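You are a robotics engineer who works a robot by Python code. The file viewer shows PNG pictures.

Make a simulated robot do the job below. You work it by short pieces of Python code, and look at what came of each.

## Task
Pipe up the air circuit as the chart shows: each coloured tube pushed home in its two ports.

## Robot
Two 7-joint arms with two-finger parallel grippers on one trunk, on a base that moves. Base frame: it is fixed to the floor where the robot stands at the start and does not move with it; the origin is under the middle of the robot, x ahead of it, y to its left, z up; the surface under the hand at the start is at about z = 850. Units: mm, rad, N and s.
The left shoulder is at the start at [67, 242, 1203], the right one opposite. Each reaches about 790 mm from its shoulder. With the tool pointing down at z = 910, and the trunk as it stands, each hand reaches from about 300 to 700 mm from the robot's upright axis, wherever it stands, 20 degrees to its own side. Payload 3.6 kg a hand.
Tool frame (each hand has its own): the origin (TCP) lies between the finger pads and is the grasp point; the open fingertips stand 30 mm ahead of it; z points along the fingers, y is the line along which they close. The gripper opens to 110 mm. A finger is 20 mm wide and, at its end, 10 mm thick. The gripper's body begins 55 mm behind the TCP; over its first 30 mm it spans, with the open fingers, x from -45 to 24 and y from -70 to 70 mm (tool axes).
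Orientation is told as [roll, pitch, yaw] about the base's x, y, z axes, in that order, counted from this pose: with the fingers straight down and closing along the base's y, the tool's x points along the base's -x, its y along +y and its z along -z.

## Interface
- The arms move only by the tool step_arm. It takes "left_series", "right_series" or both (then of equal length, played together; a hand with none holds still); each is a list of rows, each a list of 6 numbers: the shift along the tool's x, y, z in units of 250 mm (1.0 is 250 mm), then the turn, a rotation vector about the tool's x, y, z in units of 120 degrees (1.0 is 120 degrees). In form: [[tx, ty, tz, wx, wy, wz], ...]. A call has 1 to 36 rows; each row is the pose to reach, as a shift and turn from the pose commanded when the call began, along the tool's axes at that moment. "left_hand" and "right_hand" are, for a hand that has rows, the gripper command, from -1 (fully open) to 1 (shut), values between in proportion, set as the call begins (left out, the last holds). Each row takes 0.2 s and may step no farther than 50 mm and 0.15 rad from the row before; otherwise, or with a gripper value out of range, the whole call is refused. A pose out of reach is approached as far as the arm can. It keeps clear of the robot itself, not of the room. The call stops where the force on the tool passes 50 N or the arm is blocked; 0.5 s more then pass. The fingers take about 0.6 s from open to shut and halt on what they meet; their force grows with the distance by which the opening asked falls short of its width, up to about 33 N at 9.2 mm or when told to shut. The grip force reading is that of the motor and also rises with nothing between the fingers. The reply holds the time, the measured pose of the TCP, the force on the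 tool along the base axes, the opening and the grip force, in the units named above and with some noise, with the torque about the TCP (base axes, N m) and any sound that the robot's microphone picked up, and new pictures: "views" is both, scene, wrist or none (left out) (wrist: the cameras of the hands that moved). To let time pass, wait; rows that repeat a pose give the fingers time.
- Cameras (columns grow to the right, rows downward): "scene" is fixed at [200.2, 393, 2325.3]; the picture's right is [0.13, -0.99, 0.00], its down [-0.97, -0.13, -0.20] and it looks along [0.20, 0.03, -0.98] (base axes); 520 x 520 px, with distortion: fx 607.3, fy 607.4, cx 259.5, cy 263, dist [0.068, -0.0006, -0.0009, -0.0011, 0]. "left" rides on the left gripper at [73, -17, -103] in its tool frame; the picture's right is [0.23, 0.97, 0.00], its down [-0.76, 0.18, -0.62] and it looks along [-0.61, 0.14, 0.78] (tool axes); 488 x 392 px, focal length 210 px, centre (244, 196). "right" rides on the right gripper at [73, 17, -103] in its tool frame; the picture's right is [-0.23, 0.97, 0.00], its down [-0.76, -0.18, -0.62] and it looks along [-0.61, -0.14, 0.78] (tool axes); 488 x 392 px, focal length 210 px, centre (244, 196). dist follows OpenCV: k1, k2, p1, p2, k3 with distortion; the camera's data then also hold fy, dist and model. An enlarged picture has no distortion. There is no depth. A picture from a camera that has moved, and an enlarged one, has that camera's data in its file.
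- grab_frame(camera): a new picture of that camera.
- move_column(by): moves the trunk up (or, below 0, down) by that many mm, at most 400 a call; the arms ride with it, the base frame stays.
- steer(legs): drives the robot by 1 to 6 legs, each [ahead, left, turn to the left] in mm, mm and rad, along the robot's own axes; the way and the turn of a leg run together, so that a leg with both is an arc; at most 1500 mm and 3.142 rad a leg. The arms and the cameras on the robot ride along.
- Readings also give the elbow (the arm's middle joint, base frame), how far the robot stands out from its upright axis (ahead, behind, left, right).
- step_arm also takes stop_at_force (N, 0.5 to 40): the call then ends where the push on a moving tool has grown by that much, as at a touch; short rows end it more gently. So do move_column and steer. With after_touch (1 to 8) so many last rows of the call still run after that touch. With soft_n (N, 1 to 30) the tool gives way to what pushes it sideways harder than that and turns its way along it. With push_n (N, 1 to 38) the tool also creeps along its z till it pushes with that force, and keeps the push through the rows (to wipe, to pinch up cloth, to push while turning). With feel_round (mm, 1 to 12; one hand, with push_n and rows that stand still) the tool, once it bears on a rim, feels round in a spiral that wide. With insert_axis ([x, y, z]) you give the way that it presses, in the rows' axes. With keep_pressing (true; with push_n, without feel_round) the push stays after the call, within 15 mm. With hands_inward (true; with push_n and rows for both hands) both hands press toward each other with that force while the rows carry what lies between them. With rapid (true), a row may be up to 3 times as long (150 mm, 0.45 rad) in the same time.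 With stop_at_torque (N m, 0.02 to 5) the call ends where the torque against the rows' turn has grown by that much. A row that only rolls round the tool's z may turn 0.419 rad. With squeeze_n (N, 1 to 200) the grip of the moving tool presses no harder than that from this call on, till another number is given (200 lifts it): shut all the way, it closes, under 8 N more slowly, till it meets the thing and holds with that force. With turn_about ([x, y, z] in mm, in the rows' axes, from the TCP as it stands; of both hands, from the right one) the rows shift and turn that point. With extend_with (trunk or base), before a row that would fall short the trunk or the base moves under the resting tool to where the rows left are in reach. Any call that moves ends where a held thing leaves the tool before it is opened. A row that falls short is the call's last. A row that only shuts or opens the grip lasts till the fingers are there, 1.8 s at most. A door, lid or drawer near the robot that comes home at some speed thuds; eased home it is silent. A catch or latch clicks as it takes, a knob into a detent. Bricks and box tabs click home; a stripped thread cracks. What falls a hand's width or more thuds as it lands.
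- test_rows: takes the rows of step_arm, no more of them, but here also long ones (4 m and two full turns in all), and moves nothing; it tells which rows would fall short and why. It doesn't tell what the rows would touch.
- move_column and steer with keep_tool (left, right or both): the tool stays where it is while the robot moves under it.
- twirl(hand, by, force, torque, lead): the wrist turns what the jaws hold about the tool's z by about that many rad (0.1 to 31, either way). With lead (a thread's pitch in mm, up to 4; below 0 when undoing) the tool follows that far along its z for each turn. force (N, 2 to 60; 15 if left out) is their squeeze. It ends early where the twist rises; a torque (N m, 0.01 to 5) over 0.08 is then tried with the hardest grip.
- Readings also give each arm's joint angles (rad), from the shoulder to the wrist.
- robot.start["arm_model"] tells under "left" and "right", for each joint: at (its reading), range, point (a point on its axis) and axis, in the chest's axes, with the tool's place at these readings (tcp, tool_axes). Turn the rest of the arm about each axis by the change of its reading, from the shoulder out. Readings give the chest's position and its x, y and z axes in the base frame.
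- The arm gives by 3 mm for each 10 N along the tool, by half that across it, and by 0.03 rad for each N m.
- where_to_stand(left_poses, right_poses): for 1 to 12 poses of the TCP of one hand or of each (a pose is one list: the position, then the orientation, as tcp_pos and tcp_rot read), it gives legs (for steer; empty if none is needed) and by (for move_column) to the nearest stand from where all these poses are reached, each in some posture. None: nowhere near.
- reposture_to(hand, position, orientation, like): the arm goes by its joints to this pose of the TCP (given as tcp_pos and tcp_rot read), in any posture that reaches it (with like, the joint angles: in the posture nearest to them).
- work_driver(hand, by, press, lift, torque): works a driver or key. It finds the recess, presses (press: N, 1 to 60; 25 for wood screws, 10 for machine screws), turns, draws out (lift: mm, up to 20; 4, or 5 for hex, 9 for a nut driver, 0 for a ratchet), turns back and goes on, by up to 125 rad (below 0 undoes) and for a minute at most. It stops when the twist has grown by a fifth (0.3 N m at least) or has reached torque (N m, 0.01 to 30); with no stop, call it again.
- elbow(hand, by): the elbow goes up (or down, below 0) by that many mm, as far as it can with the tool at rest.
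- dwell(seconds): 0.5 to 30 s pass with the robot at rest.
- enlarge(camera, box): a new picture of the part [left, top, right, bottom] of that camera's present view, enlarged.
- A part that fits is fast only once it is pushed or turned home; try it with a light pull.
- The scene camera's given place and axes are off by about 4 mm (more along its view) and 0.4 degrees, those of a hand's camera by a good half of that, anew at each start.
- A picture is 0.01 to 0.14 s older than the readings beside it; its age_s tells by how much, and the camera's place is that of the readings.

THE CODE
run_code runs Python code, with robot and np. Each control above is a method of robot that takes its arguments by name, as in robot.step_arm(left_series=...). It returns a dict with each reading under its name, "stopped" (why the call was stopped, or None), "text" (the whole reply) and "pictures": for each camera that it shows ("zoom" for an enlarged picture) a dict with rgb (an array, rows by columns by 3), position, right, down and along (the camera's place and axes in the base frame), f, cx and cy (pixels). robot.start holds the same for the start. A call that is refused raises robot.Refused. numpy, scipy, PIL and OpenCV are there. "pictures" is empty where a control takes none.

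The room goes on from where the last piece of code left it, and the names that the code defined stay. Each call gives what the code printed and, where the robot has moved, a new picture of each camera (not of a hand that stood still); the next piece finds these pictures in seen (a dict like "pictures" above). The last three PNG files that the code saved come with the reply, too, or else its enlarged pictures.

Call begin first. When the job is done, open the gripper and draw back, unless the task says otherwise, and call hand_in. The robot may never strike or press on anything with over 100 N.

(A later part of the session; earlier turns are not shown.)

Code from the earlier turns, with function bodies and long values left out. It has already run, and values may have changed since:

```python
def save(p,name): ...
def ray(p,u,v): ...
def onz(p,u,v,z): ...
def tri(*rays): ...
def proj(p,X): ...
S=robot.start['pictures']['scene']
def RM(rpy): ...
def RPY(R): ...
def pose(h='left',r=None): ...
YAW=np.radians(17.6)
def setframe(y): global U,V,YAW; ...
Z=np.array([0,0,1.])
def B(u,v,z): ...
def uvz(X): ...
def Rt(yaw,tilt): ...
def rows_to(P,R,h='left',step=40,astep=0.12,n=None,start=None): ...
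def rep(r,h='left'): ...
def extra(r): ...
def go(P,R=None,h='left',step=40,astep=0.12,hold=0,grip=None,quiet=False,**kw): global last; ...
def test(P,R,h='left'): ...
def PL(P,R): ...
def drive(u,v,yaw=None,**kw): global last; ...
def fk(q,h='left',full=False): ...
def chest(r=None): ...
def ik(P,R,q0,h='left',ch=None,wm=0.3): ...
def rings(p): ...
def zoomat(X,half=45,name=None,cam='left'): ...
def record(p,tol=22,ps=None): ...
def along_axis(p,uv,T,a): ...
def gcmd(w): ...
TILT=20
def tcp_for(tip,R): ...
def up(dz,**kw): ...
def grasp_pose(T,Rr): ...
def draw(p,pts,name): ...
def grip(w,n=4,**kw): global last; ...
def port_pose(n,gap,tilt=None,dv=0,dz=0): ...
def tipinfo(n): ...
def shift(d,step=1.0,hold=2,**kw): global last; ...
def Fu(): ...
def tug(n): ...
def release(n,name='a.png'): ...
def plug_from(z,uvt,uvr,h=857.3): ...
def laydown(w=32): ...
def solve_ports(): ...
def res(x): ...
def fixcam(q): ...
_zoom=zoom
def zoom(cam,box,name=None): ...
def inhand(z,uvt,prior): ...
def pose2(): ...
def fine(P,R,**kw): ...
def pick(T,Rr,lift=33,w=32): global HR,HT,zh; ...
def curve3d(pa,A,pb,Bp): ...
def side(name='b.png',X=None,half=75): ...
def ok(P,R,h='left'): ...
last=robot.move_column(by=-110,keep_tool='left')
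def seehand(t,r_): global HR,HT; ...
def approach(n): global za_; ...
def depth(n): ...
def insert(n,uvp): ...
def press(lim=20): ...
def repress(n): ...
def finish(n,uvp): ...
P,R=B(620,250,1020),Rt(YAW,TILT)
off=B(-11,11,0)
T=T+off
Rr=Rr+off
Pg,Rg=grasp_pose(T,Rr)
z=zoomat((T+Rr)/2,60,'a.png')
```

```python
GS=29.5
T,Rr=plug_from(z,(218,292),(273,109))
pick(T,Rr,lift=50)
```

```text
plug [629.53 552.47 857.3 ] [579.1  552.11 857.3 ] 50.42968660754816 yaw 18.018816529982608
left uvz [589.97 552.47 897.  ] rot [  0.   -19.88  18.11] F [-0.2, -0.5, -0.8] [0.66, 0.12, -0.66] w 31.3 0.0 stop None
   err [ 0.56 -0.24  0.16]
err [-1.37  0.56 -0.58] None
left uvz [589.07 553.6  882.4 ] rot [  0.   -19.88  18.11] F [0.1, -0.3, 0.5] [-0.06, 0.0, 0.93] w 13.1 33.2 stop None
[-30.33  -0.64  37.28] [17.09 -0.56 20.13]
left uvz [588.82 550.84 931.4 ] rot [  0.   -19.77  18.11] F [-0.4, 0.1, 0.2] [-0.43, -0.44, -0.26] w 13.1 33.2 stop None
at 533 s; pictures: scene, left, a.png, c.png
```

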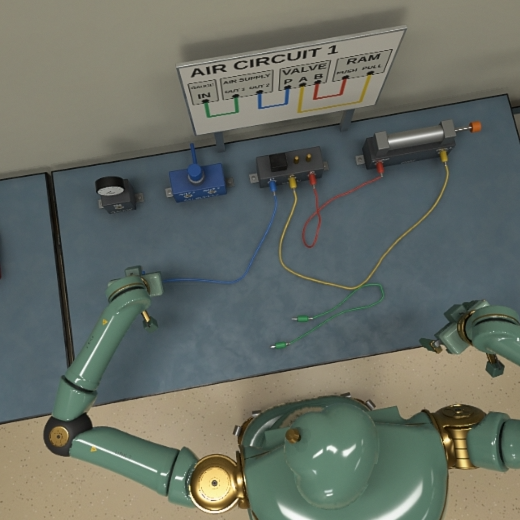

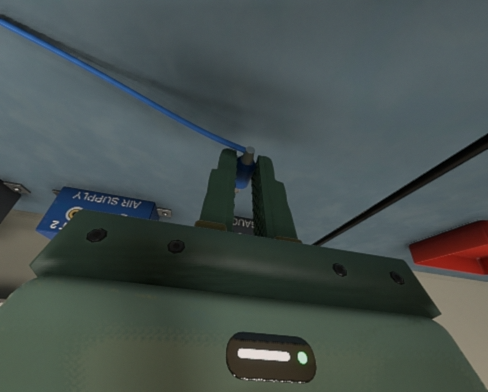

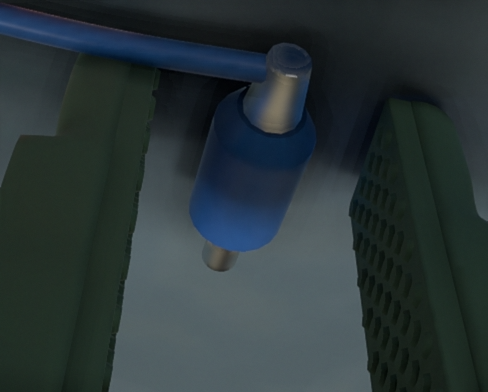

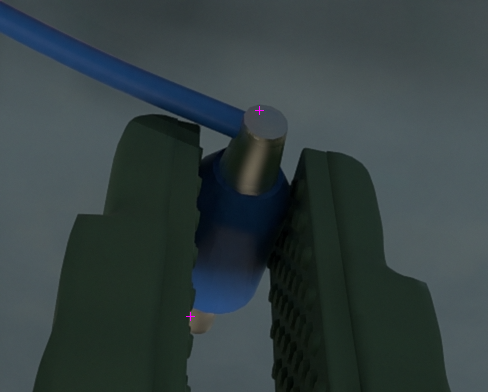

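```python
seehand((198,325),(266,122))
P,R=B(640,400,935),Rt(YAW,TILT)
if ok(P,R): go(P,R,step=12,astep=0.08)
drive(35,150,keep_tool='left');rep(last)
P,R=port_pose('O2',60,dz=5)
if ok(P,R): go(P,R,step=10)
approach('O2')
```

```text
[-31.21   1.04  36.41] [15.93  0.63 19.42] 50.113462584330414 19.81814014941067
left uvz [639.56 400.57 936.6 ] rot [ -0.06 -20.28  17.7 ] F [0.5, 0.2, -0.3]  w 13.3 32.8 stop None
robot [ 35.14 147.16   0.  ] 18.105466326134014 [628.0, 311.0, 522.0, 548.0] None
left uvz [638.51 402.89 935.8 ] rot [ -0.11 -20.28  17.7 ] F [-1.1, -0.2, -0.3]  w 13.3 33.6 stop None
left uvz [685.35 354.78 919.  ] rot [ -0.17 -20.05  17.7 ] F [-0.2, 0.6, -0.2]  w 13.3 33.1 stop None
left uvz [737.54 356.58 914.2 ] rot [  0.46 -20.17  17.42] F [-0.8, -0.1, 0.0] [0.12, 0.13, 0.19] w 13.3 33.1 stop None
   err [-0.81  0.41 -0.34]
[178.35 289.6 ] [172.53 321.24] [169.44 314.97]
at 541 s; pictures: scene, right, left, a.png
```

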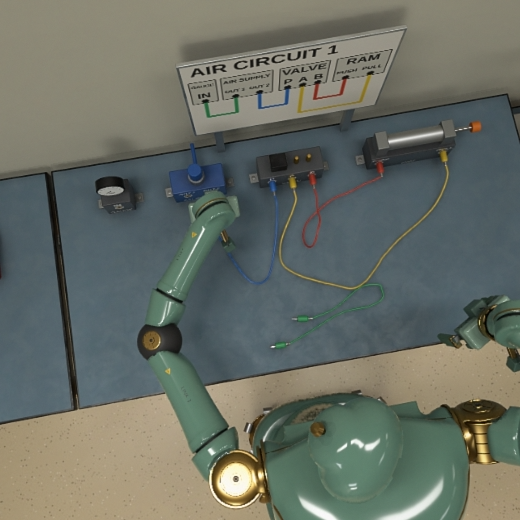

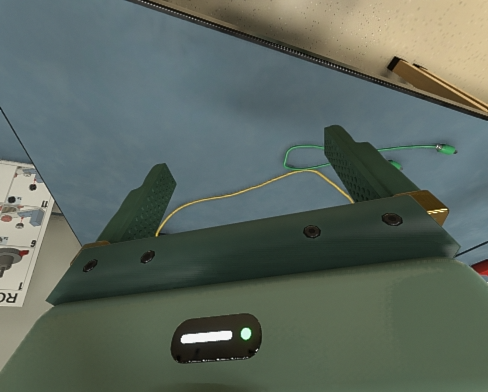

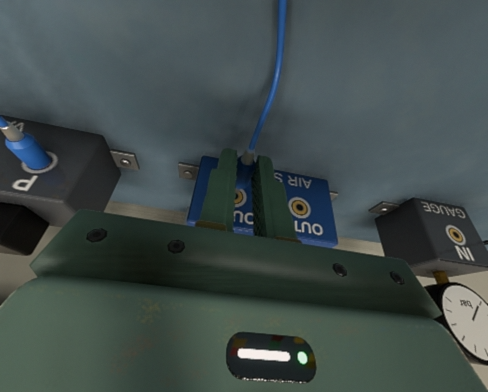

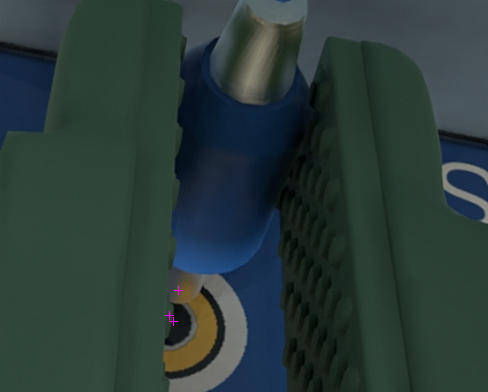

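```python
finish('O2',(166,320))
```

```text
port minus tip [ 5.79 -0.38  0.92]
 tip rel port [-4.54  0.46  1.61] F uvz [ 0.42 -0.54 -0.22] T [-0.02, 0.02, 0.01] w 13.3 
 tip rel port [-0.04 -0.55  1.21] F uvz [-0.03  0.15  0.24] T [0.0, 0.0, 0.05] w 13.3 
 tip rel port [3.26 1.89 1.63] F uvz [-0.94  1.18 -0.8 ] T [0.04, 0.05, 0.03] w 13.2 
 tip rel port [5.77 0.86 0.09] F uvz [-3.91  0.88  0.92] T [0.0, 0.06, 0.03] w 13.2 
 tip rel port [8.04 0.49 1.34] F uvz [-3.74  1.07 -0.97] T [-0.06, 0.17, 0.05] w 13.2 
 tip rel port [8.4  1.51 0.22] F uvz [-6.68  1.34 -1.2 ] T [-0.02, 0.21, 0.1] w 13.2 
 tip rel port [8.95 0.53 0.52] F uvz [-9.67  0.83  0.63] T [-0.07, 0.26, 0.02] w 13.2 
 tip rel port [9.35 0.6  0.53] F uvz [-11.86  -0.13   0.07] T [-0.03, 0.3, 0.01] w 13.3 
 tip rel port [13.17  0.75  1.43] F uvz [-9.89  0.24  0.23] T [-0.09, 0.23, 0.03] w 13.2 
  >> ['heard: snap']
 tip rel port [14.57  0.2   0.33] F uvz [-9.94  0.23  0.26] T [-0.07, 0.24, 0.0] w 13.3 
 tip rel port [14.56  0.08  0.31] F uvz [-14.99   0.66  -0.16] T [-0.08, 0.34, 0.04] w 13.2 
 tip rel port [14.67  0.03  0.3 ] F uvz [-22.27   0.17  -0.91] T [-0.19, 0.55, 0.08] w 13.3 
snapped True depth 14.665602661667858
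 tip rel port [14.69  0.09  0.44] F uvz [-5.72 -0.73 -0.1 ] T [-0.03, 0.15, 0.04] w 13.3 
 tip rel port [14.63  0.25  0.53] F uvz [ 1.31 -0.26  1.43] T [0.02, -0.04, 0.0] w 13.3 
 tip rel port [14.61  0.24  0.46] F uvz [ 4.76 -0.93  1.71] T [0.02, -0.14, -0.02] w 13.3 
 tip rel port [14.56  0.24  0.47] F uvz [ 2.41 -1.04  2.12] T [0.02, -0.1, -0.01] w 13.3 
pressed [-20.5    1.17   0.67] [760.49 355.18 914.8 ]
left uvz [760.11 355.3  914.1 ] rot [  0.34 -19.42  17.42] F [0.9, 0.2, -0.2] [-0.08, 0.19, 0.31] w 30.1 0.0 stop None
left uvz [723.79 356.22 978.6 ] rot [  0.23 -19.88  17.53] F [0.6, 0.0, -0.2]  w 30.1 0.0 stop None
at 569 s; pictures: scene, left, c.png, a.png, b.png
```

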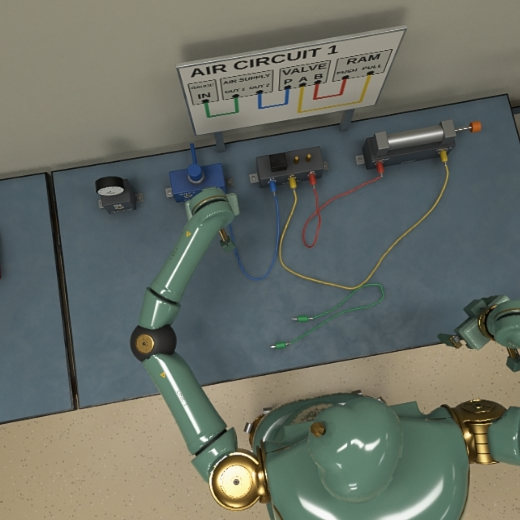

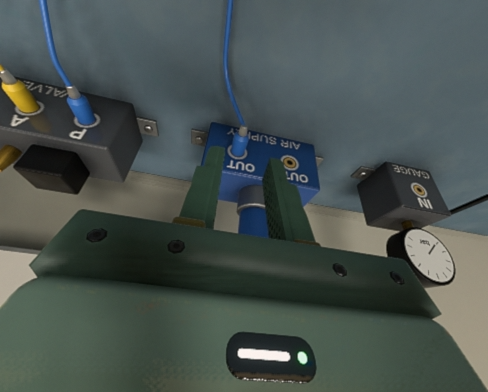

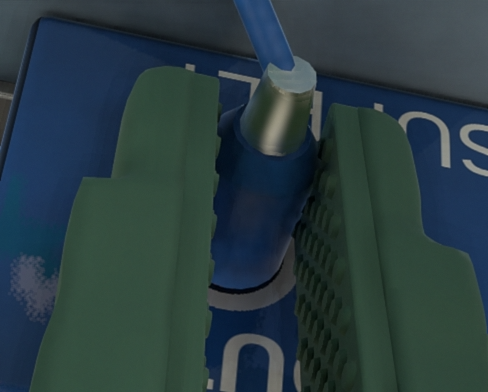

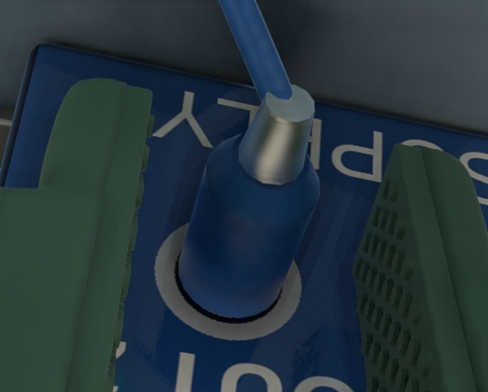

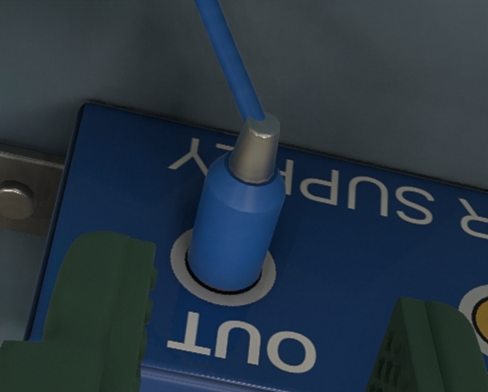

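```python
P,R=B(600,330,1020),Rt(YAW,TILT)
if ok(P,R): go(P,R)
drive(30,-20)
off=B(-11,11,0)
T,Rr=plug_from(S,(270,348),(290,344));T=T+off;Rr=Rr+off
Tg1,Rg1=plug_from(S,(292,319),(312,319));Tg1=Tg1+off;Rg1=Rg1+off
Pg,Rg=grasp_pose(T,Rr)
print(ok(Pg,Rg))
if ok(Pg+55*Z,Rg): go(Pg+55*Z,Rg,grip=gcmd(32),hold=3)
z=zoomat((T+Rr)/2,60,'a.png')
print(last['left_joint angles'],uvz(np.array(last['left_elbow'])))
```

```text
left uvz [ 600.33  331.81 1020.7 ] rot [  0.23 -20.11  17.53] F [0.5, 0.2, 0.8]  w 30.1 0.1 stop None
robot [ 31.96 -16.33   0.  ] 18.105466326134014 [588.0, 309.0, 486.0, 548.0] None
plug [396.41 272.94 857.3 ] [397.28 223.99 857.3 ] 48.9568582481504 yaw 108.61317887137758
plug [455.39 207.98 857.3 ] [446.85 160.35 857.3 ] 48.38867585534378 yaw 97.43711882806048
left hand would fall short: row 11, 12, 13, 14 (row 11: joint 3, 7 at its end (1 is at the shoulder); short by 5.0 mm and 0.017 rad; another posture of the arm reaches the last pose; with extend_with the robot looks for a place from which the rows are in reach)
False
left hand would fall short: row 12, 13, 14 (row 12: joint 3, 7 at its end (1 is at the shoulder); short by 6.0 mm and 0.035 rad; another posture of the arm reaches the last pose; with extend_with the robot looks for a place from which the rows are in reach)
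[1.95, 0.689, -1.379, 1.826, 2.107, -2.044, 1.785] [ 389.26  402.96 1128.2 ]
at 572 s; pictures: scene, right, left, a.png
```

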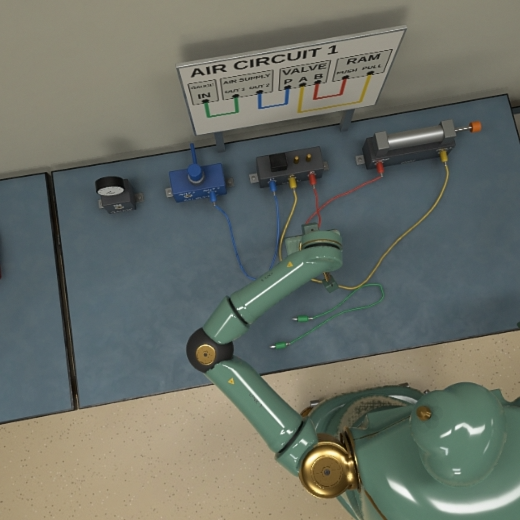

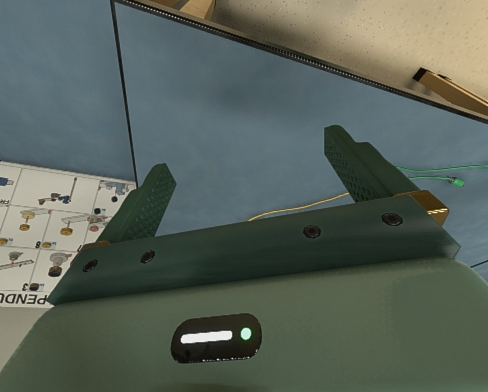

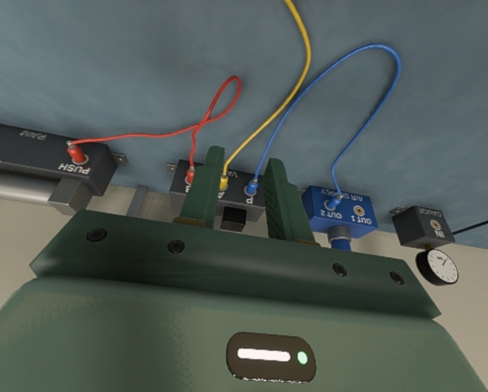

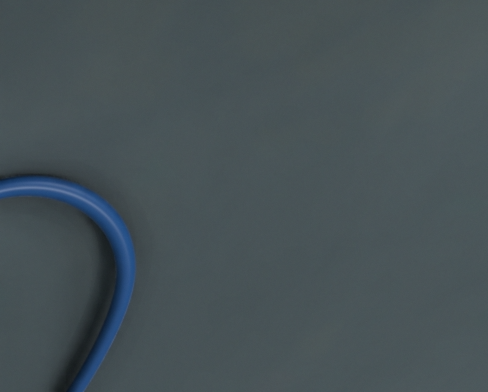

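```python
c,C=chest()
for dv,du in [(0,0),(-150,0),(-250,0),(-150,-30)]:
    q,e,m=ik(Pg,Rg,last['left_joint angles'],ch=(c+dv*V+du*U,C));print(dv,du,q,round(e,1),round(m,2))
drive(15,-220)
print(ok(Pg,Rg))
if ok(Pg+55*Z,Rg): go(Pg+55*Z,Rg,grip=gcmd(32),hold=3)
z=zoomat((T+Rr)/2,60,'a.png')
print(last['left_joint angles'],uvz(np.array(last['left_elbow'])))
```

```text
0 0 [ 2.62  0.67 -2.57  2.3   2.26 -1.35  3.  ] 56.8 0.0
-150 0 [-0.11  2.15 -0.01  2.4   1.85 -1.4   2.99] 0.0 0.01
-250 0 [ 1.15  1.73 -1.06  2.2   1.87 -1.91  2.72] 0.0 0.28
-150 -30 [ 2.64  1.34 -2.57  2.26  1.98 -1.89  3.  ] 13.0 0.0
robot [  16.19 -223.46    0.  ] 17.99087476710785 [588.0, 305.0, 487.0, 547.0] None
True
left hand would fall short: row 14 (row 14: joint 3, 7 at its end (1 is at the shoulder); short by 18.0 mm and 0.087 rad; another posture of the arm reaches the last pose; with extend_with the robot looks for a place from which the rows are in reach)
[1.95, 0.689, -1.381, 1.826, 2.107, -2.044, 1.785] [ 376.29  201.66 1126.1 ]
at 574 s; pictures: scene, right, left, a.png
```

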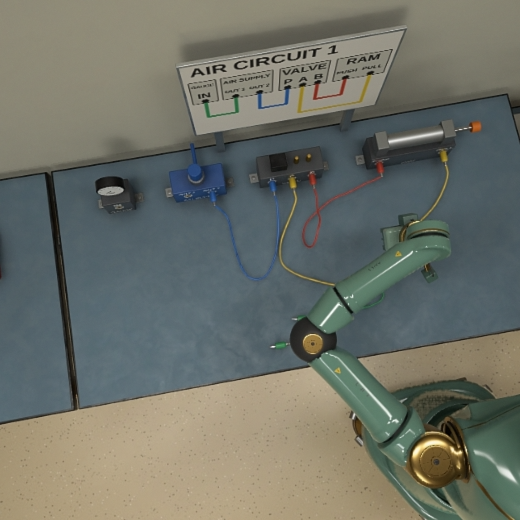

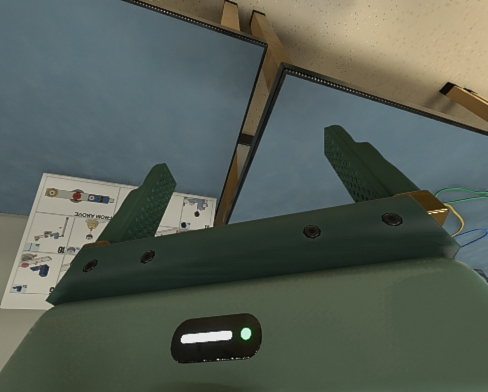

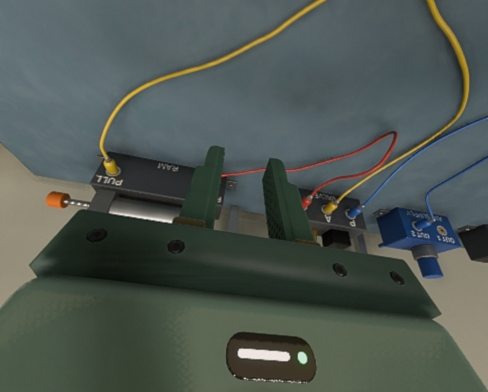

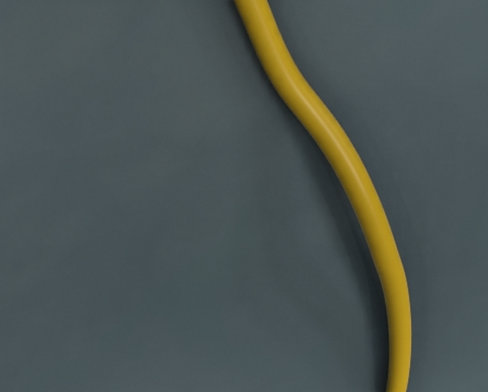

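```python
last=robot.move_column(by=110,keep_tool='left');rep(last);extra(last)
q,e,m=ik(Pg+55*Z,Rg,last['left_joint angles']);print(q,e,m)
if ok(Pg,Rg) and ok(Pg+55*Z,Rg):
    go(Pg+55*Z,Rg,grip=gcmd(32),hold=3)
    z=zoomat((T+Rr)/2,60,'a.png')
print(last['left_joint angles'],uvz(np.array(last['left_elbow'])))
```

```text
left uvz [ 579.51  -40.42 1018.7 ] rot [  0.46 -19.82  17.48] F [-1.0, 0.1, 0.4]  w 30.1 0.1 stop None
[ 1.29  1.44 -1.4   2.09  1.77 -1.96  2.9 ] 0.0008512277709869697 0.10294024573267402
left uvz [385.83 243.96 936.4 ] rot [ -0.11 -19.54 108.75] F [-0.1, 0.5, 0.2] [-0.33, -0.16, -0.24] w 32.0 0.0 stop None
[1.524, 1.44, -1.649, 2.087, 1.77, -1.916, 2.892] [ 146.06  329.14 1182.6 ]
at 580 s; pictures: scene, right, left, a.png
```

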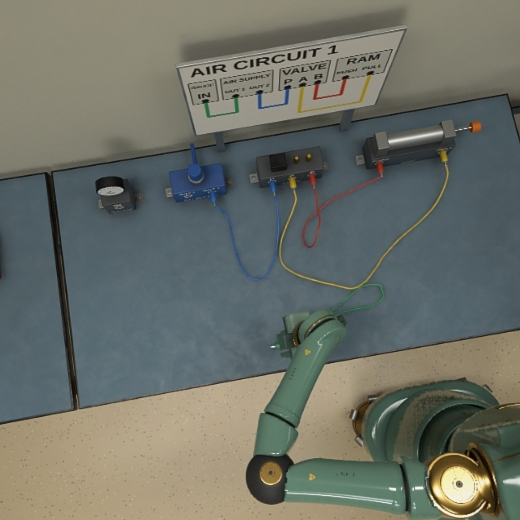

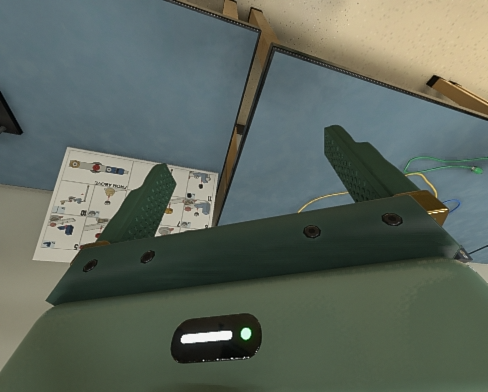

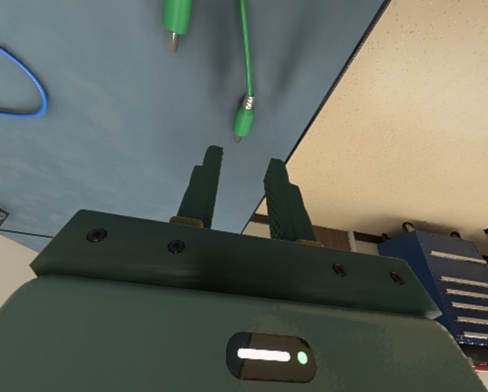

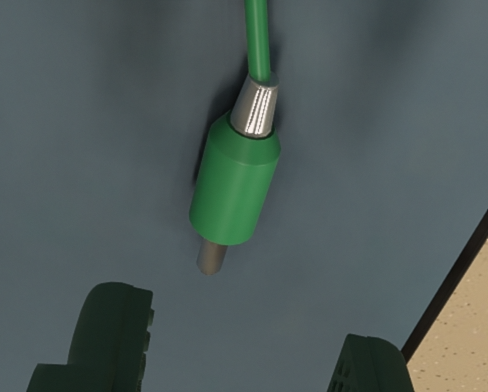

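```python
print('cabinet wheels',[uvz(onz(seen['left'],*uv,0)) for uv in [(408,226),(385,236),(455,236)]])
GS=30
T,Rr=plug_from(z,(208,271),(262,79))
pick(T,Rr,lift=40)
```

```text
cabinet wheels [array([-1615.02,  1683.36,     0.  ]), array([-1615.37,  1979.4 ,     0.  ]), array([-2227.97,  1698.9 ,     0.  ])]
plug [388.79 282.86 857.3 ] [389.04 232.78 857.3 ] 50.07806435328701 yaw 107.89303526290446
left uvz [388.75 242.61 897.7 ] rot [  0.   -20.17 107.77] F [-0.4, 0.5, -0.1] [0.38, 0.31, -0.41] w 32.0 0.1 stop None
   err [-0.49  0.06  0.17]
err [ 1.19 -0.23  0.71] None
left uvz [389.83 242.37 884.7 ] rot [  0.   -20.05 107.77] F [-0.7, -0.5, 0.3] [0.24, -0.11, 0.32] w 13.2 33.5 stop None
[-28.99   0.9   38.81] [18.05  0.8  21.64]
left uvz [389.9  241.93 923.7 ] rot [  0.   -20.05 107.77] F [0.2, 0.1, -0.4] [0.21, 0.02, -0.27] w 13.2 32.9 stop None
at 585 s; pictures: scene, left, a.png, c.png
```

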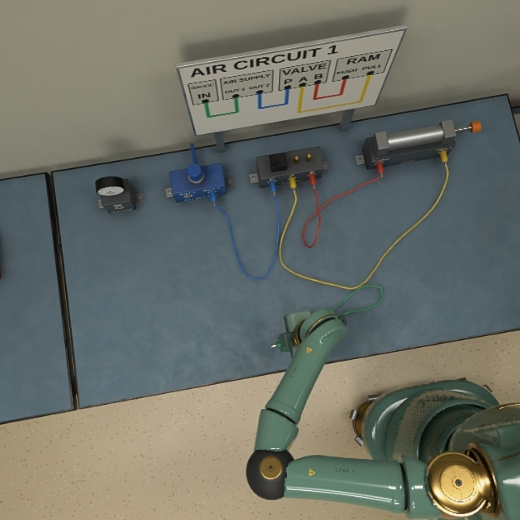

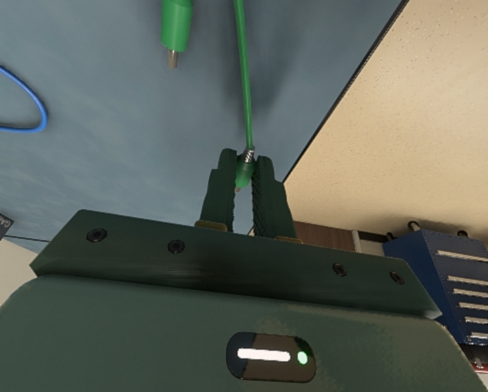

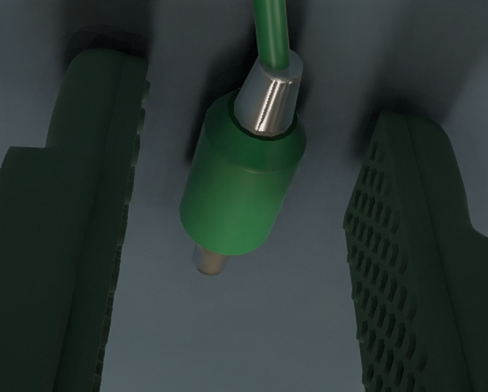

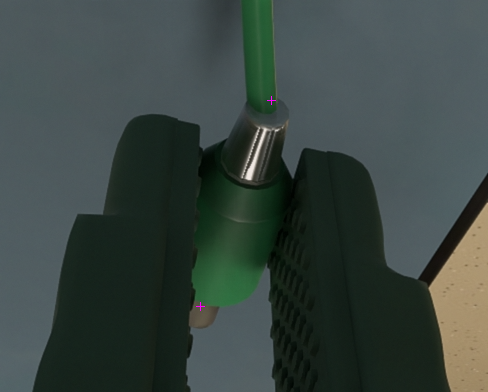

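```python
seehand((200,319),(267,113))
P,R=B(440,270,940),Rt(YAW+1.1,TILT)
if ok(P,R): go(P,R,step=12,astep=0.08)
drive(25,170,stop_at_force=8);rep(last)
```

```text
[-30.69   1.25  37.5 ] [16.49  0.66 20.94] 50.005175676147225 19.34731616736423
left uvz [439.94 269.7  940.2 ] rot [  0.23 -20.23  80.73] F [0.1, 0.3, -0.1]  w 13.2 32.5 stop None
robot [ 22.21 171.2    0.  ] 18.334649444186343 [481.0, 307.0, 610.0, 535.0] None
left uvz [444.88 661.97 939.3 ] rot [  0.17 -20.28  81.13] F [0.7, 0.4, -0.3]  w 13.2 32.9 stop None
at 595 s; pictures: scene, right, left
```

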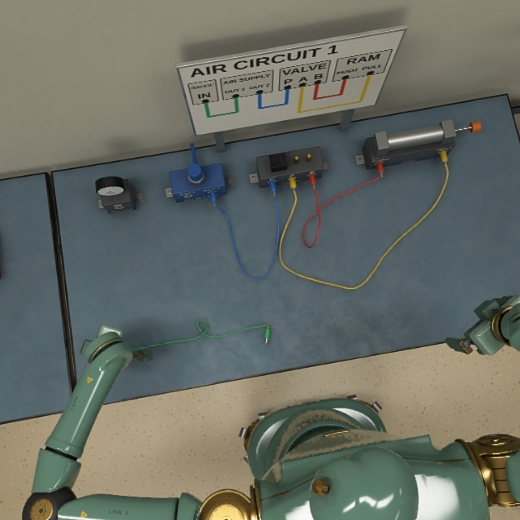

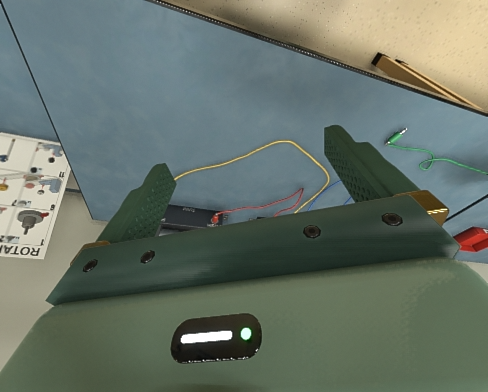

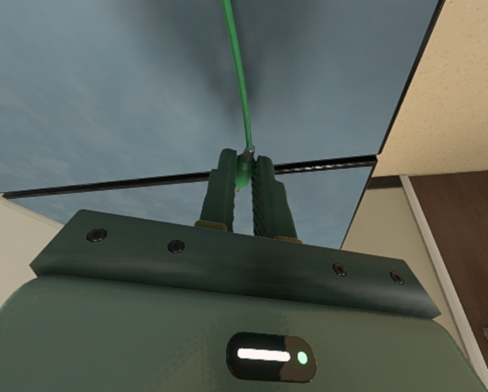

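```python
zs=_zoom('scene',[175,280,285,390]);save(zs,'a.png')
_=zoom('right',[375,110,475,190],'b.png')
```

```text
at 595 s; pictures: a.png, b.png
```

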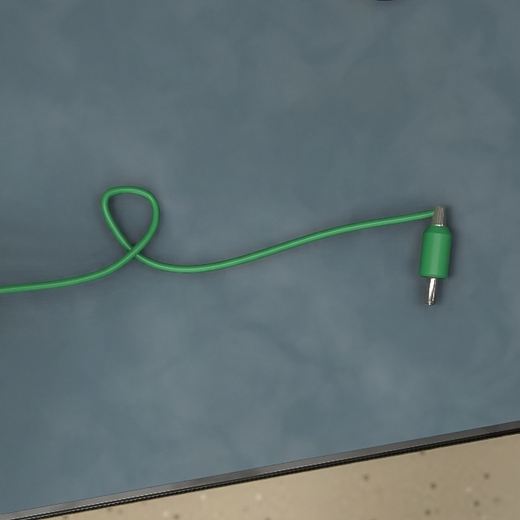

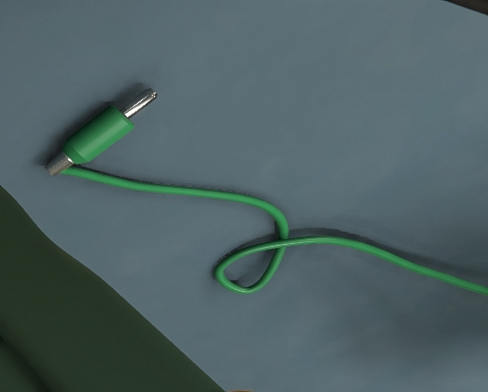

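```python
P,R=B(530,540,1010),Rt(YAW+0.3,TILT)
if ok(P,R): go(P,R,step=12,astep=0.08)
drive(25,300,keep_tool='left');rep(last)
print(last['trunk travel left (down, up)'])
last=robot.move_column(by=250,stop_at_force=5);rep(last);extra(last)
side(X=B(480,470,950),half=110);
```

```text
left uvz [ 529.78  539.67 1010.7 ] rot [ -0.23 -19.77  34.89] F [0.2, 0.7, 0.1]  w 13.2 32.8 stop None
robot [ 24.36 299.03   0.  ] 18.162762105647097 [534.0, 303.0, 524.0, 536.0] None
left uvz [ 529.8   536.42 1008.6 ] rot [  0.   -19.82  34.49] F [-0.7, -0.5, -0.1]  w 13.2 33.2 stop None
[-313.0, 450.0]
left uvz [ 530.83  537.35 1260.5 ] rot [ -0.11 -19.82  34.49] F [-0.2, 0.0, 0.8]  w 13.2 32.5 stop None
at 618 s; pictures: scene, right, left, b.png
```

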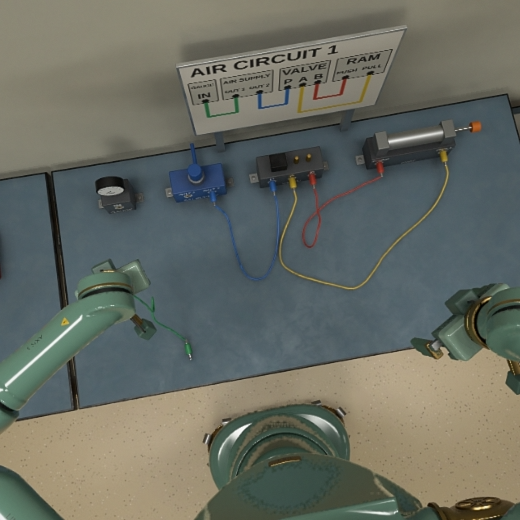

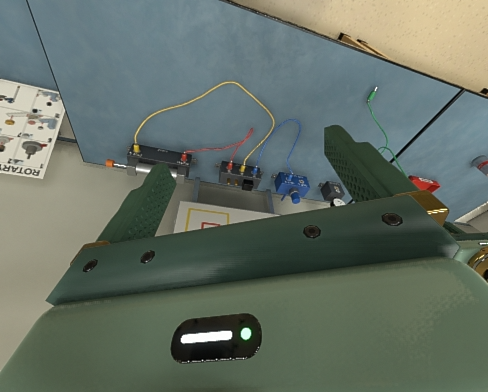

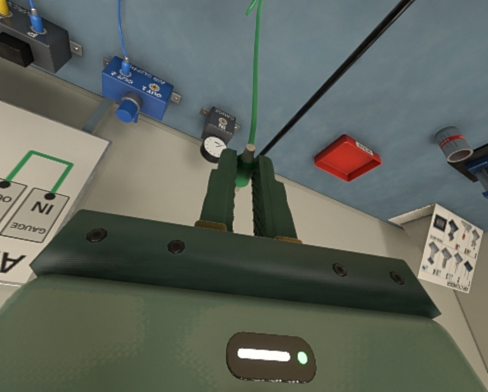

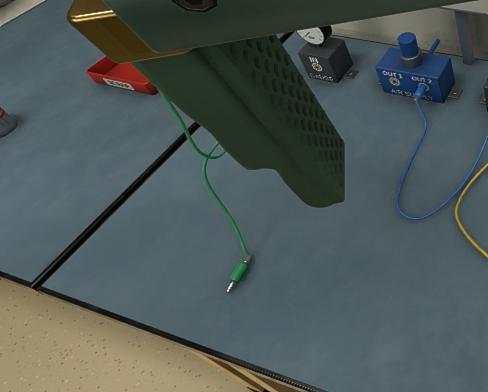

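```python
last=robot.move_column(by=170,stop_at_force=5);rep(last);extra(last)
last=robot.dwell(seconds=3)
side(X=B(500,520,1080),half=110);
```

```text
left uvz [ 529.6   536.79 1429.4 ] rot [ -0.11 -19.82  34.49] F [-0.7, -0.2, 0.7]  w 13.2 33.2 stop None
at 635 s; pictures: scene, right, left, b.png
```

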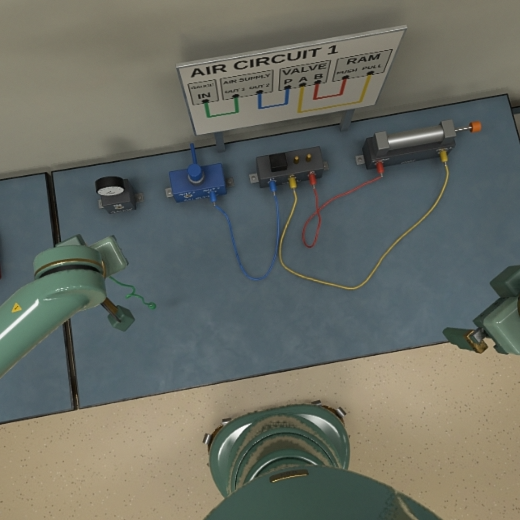

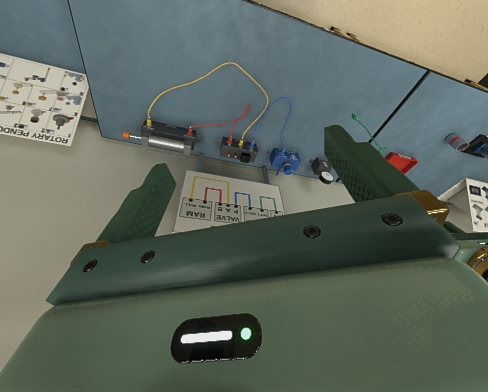

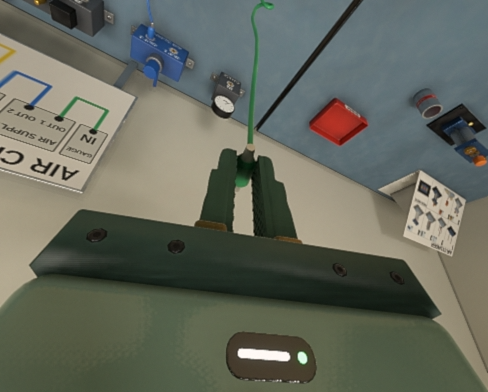

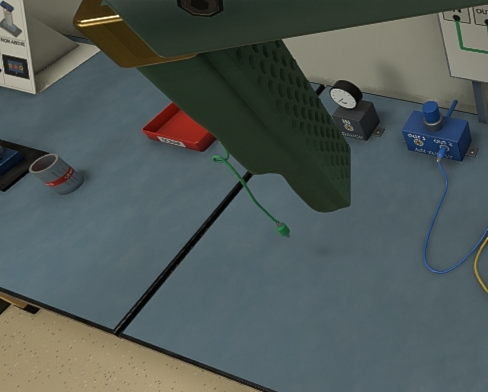

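```python
zs=_zoom('scene',[100,260,170,330]);save(zs,'a.png')
_=zoom('right',[345,100,415,156],'b.png')
_=zoom('left',[225,0,305,64],'c.png')
```

```text
at 635 s; pictures: a.png, b.png, c.png
```

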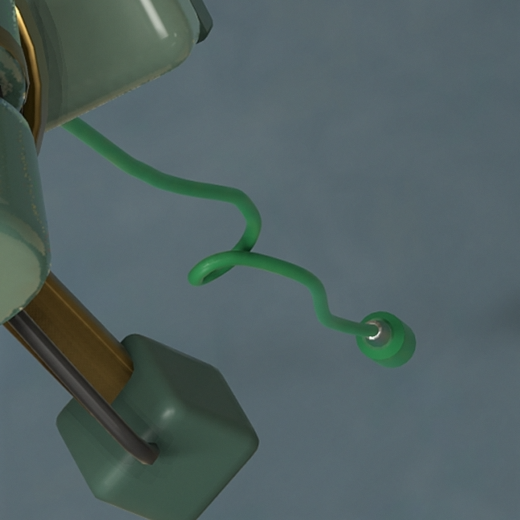

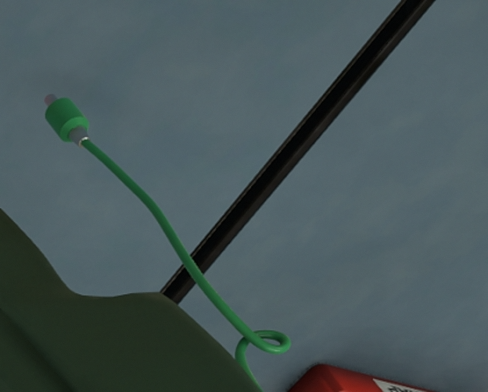

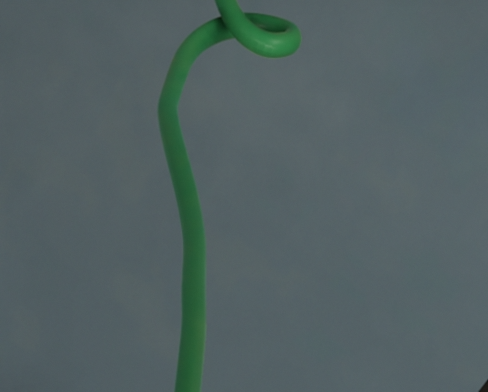

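```python
P,R=B(545,440,1400),Rt(YAW,TILT)
if ok(P,R): go(P,R,step=8,hold=3)
last=robot.move_column(by=-90);rep(last);extra(last)
P=B(530,540,1240)
if ok(P,R): go(P,R,step=8,hold=2)
last=robot.move_column(by=-130);rep(last);extra(last)
side(X=B(500,520,950),half=110);
zs=_zoom('scene',[80,230,250,400]);save(zs,'a.png')
```

```text
left uvz [ 546.16  442.15 1400.9 ] rot [  0.29 -19.88  17.59] F [0.4, 0.4, -0.3] [-0.05, -0.05, -0.3] w 13.2 33.5 stop None
left uvz [ 545.78  441.96 1312.1 ] rot [  0.23 -19.94  17.59] F [-0.9, -0.8, -0.8]  w 13.2 33.3 stop None
left uvz [ 529.75  539.26 1238.1 ] rot [  0.17 -19.88  17.65] F [0.1, -0.4, 0.1] [0.13, 0.25, -0.04] w 13.2 32.9 stop None
left uvz [ 529.51  540.49 1108.7 ] rot [ -0.23 -19.82  17.7 ] F [0.5, 0.0, 0.6]  w 13.2 32.9 stop None
at 647 s; pictures: scene, right, left, b.png, a.png
```

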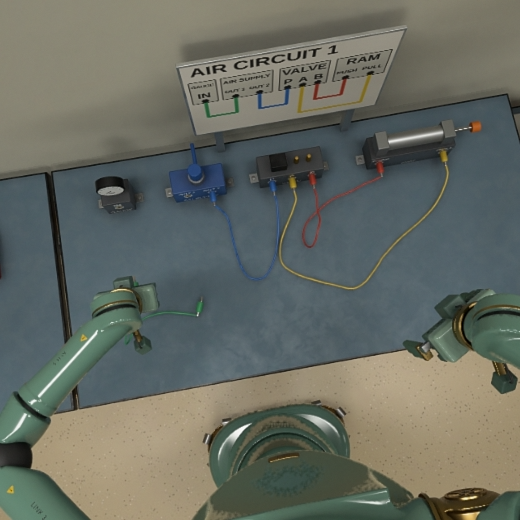

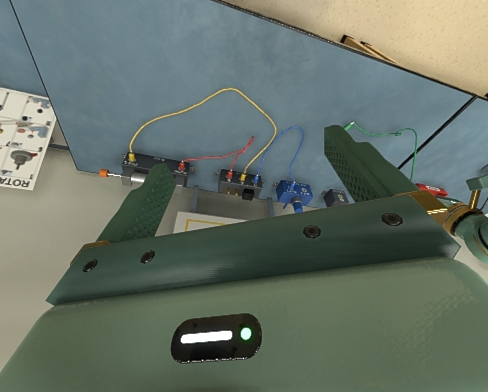

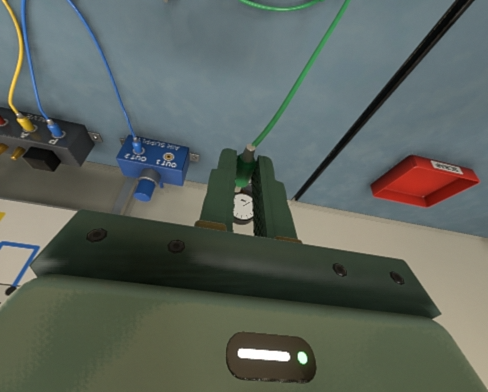

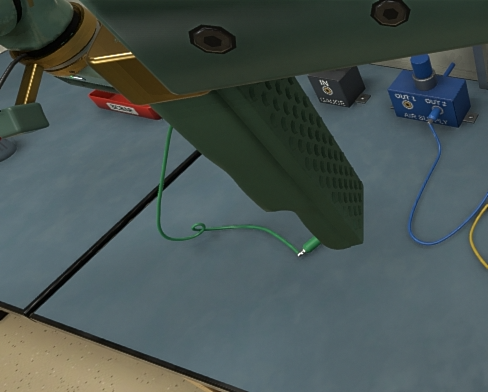

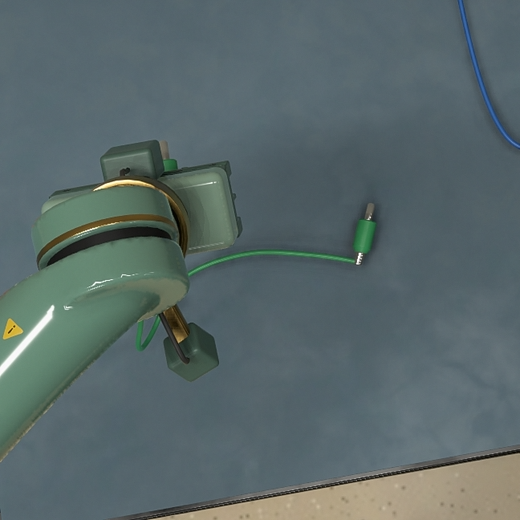

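```python
_=zoom('right',[375,115,425,155],'b.png')
P,R=B(600,560,1060),Rt(YAW,-5)
if ok(P,R): go(P,R,step=8,hold=2)
z=zoomat(B(480,560,870),90,'a.png')
```

```text
left uvz [ 600.25  558.44 1059.7 ] rot [ 0.06  4.81 17.42] F [-0.1, 0.1, -1.2] [0.1, 0.55, -0.36] w 13.2 32.4 stop None
at 650 s; pictures: scene, left, b.png, a.png
```

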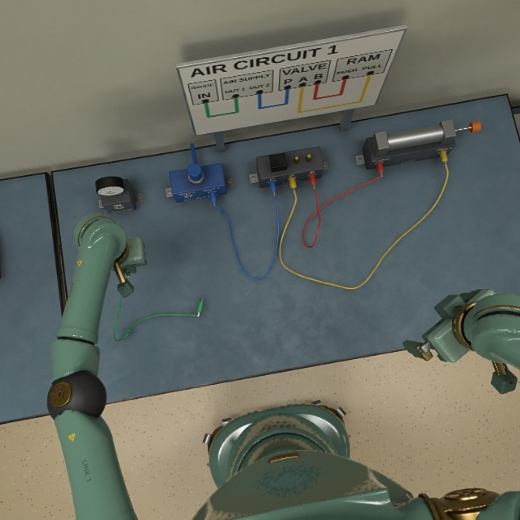

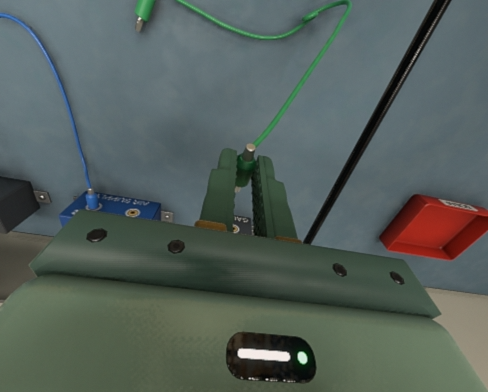

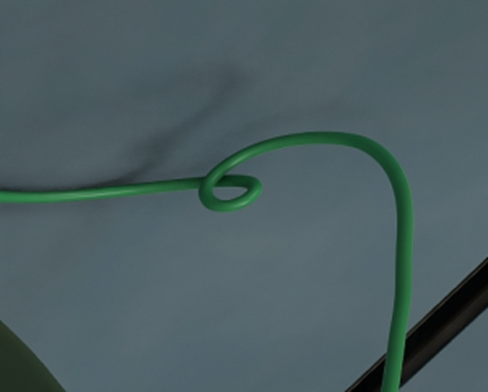

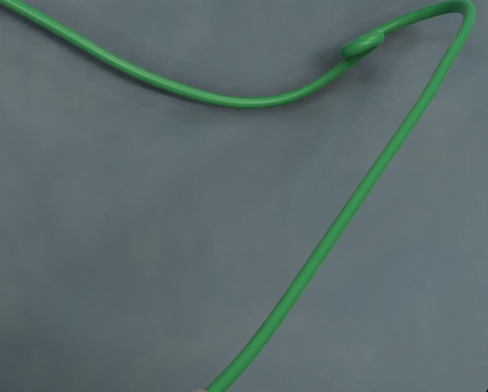

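```python
P,R=B(630,586,1010),Rt(YAW,TILT)
if ok(P,R): go(P,R,step=8)
print(last['trunk travel left (down, up)'],last['chest position'])
last=robot.move_column(by=float(1099-last['chest position'][2]),keep_tool='left');rep(last);extra(last)
drive(35,350,keep_tool='left');rep(last);print(uvz(np.array(last['right_tcp_pos'])),last['chest position'])
P,R=port_pose('IN',60,dz=10)
if ok(P,R): go(P,R,step=10)
approach('IN')
```

```text
left uvz [ 629.97  587.31 1011.4 ] rot [  0.06 -20.11  17.59] F [-0.2, 0.6, -0.7]  w 13.2 32.9 stop None
[-513.0, 250.0] [-56.9, 293.0, 1401.5]
left uvz [ 630.51  587.35 1011.9 ] rot [  0.06 -20.11  17.65] F [-0.1, -0.6, -0.1]  w 13.2 32.9 stop None
robot [ 37.06 345.36   0.  ] 18.334649444186343 [620.0, 299.0, 511.0, 543.0] None
left uvz [ 630.73  587.7  1009.9 ] rot [  0.06 -20.05  17.7 ] F [-0.1, -0.7, -0.3]  w 13.2 32.4 stop None
[ 361.3   71.4 1068.4] [11.1, 371.7, 1098.6]
left uvz [685.8  582.71 925.6 ] rot [  0.06 -20.05  17.7 ] F [-0.6, 0.2, 0.2]  w 13.2 32.6 stop None
left uvz [740.16 585.09 914.7 ] rot [  0.17 -20.05  17.19] F [-0.6, 0.3, -0.3] [0.02, 0.18, 0.29] w 13.2 33.4 stop None
   err [ 0.43 -0.3  -0.46]
[181.22 280.97] [180.41 311.25] [172.55 306.63]
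at 665 s; pictures: scene, right, left, a.png
```

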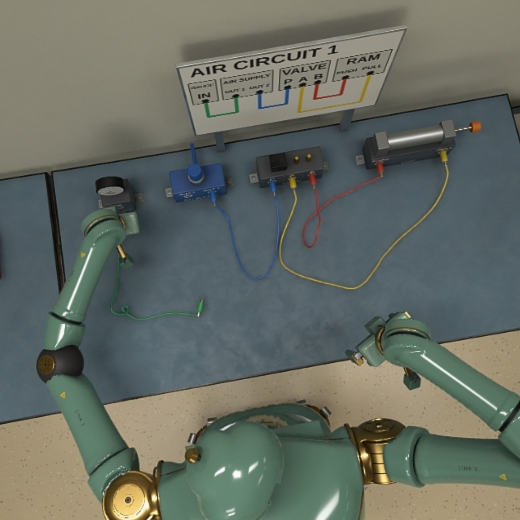

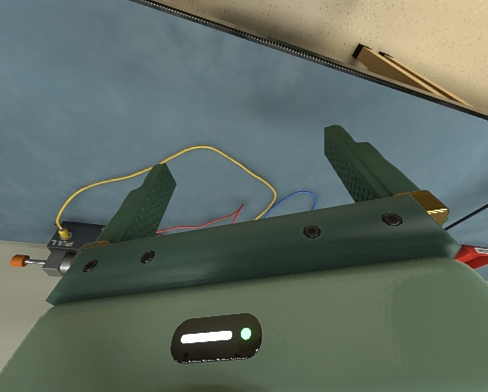

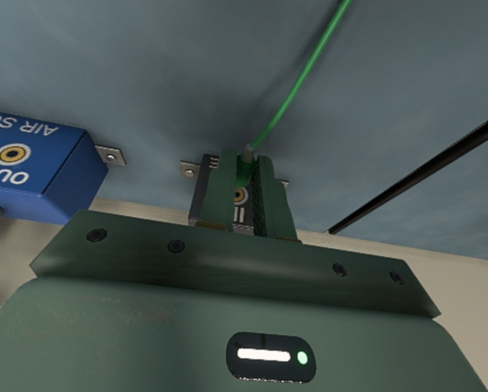

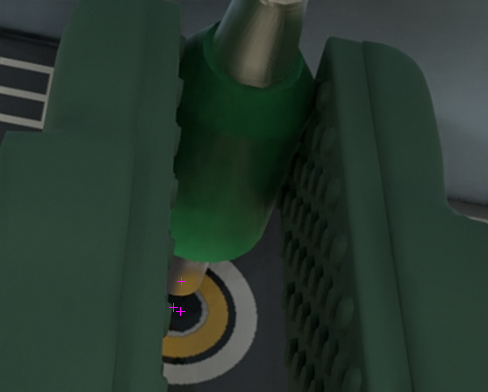

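```python
finish('IN',(175,305))
```

```text
port minus tip [ 5.85  0.26 -0.23]
 tip rel port [-2.35  1.36 -0.8 ] F uvz [-0.19  0.4  -0.2 ] T [0.01, 0.01, -0.01] w 13.2 
 tip rel port [-1.07  0.2  -1.5 ] F uvz [ 0.24 -0.04  0.06] T [-0.05, -0.03, 0.0] w 13.2 
 tip rel port [3.28 1.92 1.08] F uvz [-0.8   0.53 -0.03] T [0.05, 0.0, 0.04] w 13.2 
 tip rel port [ 5.28  1.28 -0.19] F uvz [-4.7   0.92 -0.98] T [-0.03, 0.14, 0.02] w 13.2 
 tip rel port [8.05 2.74 0.08] F uvz [-3.95  1.36  1.04] T [0.0, 0.08, 0.06] w 13.2 
 tip rel port [9.55 1.67 0.47] F uvz [-6.72  1.16  0.9 ] T [-0.05, 0.13, 0.05] w 13.2 
 tip rel port [9.91 1.43 0.62] F uvz [-9.98  0.52  0.1 ] T [-0.09, 0.25, -0.02] w 13.2 
 tip rel port [10.5   0.28  0.38] F uvz [-12.72  -0.18   0.26] T [-0.1, 0.32, 0.03] w 13.2 
  >> ['heard: snap']
 tip rel port [14.09  1.62 -0.02] F uvz [-9.94  0.14 -0.11] T [-0.07, 0.23, 0.03] w 13.2 
 tip rel port [15.83  1.56  0.88] F uvz [-10.81  -0.21   0.05] T [-0.08, 0.24, 0.01] w 13.2 
 tip rel port [15.79  1.54  0.71] F uvz [-17.64   0.55  -0.08] T [-0.17, 0.45, 0.04] w 13.2 
 tip rel port [15.89  1.55  0.8 ] F uvz [-21.36   0.25  -0.07] T [-0.21, 0.58, 0.07] w 13.2 
snapped True depth 15.885587958874266
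 tip rel port [15.92  1.58  1.08] F uvz [-4.78 -0.23  0.09] T [-0.06, 0.15, 0.05] w 13.2 
 tip rel port [15.9   1.69  1.11] F uvz [-1.57 -0.11  0.73] T [-0.01, 0.1, 0.01] w 13.2 
 tip rel port [15.83  1.61  1.32] F uvz [4.76 0.12 1.64] T [0.05, -0.16, 0.02] w 13.2 
 tip rel port [15.79  1.61  1.24] F uvz [ 2.59 -0.32  2.12] T [0.03, -0.11, 0.0] w 13.2 
pressed [-21.16   0.08   0.73] [760.31 587.09 916.2 ]
left uvz [760.97 586.88 914.7 ] rot [  0.06 -19.42  17.25] F [0.3, -0.8, 1.0] [0.02, -0.29, 0.3] w 30.2 0.1 stop None
left uvz [723.94 586.87 979.9 ] rot [  0.06 -20.    17.25] F [0.8, 0.1, -0.2]  w 30.2 0.0 stop None
at 692 s; pictures: scene, left, c.png, a.png, b.png
```

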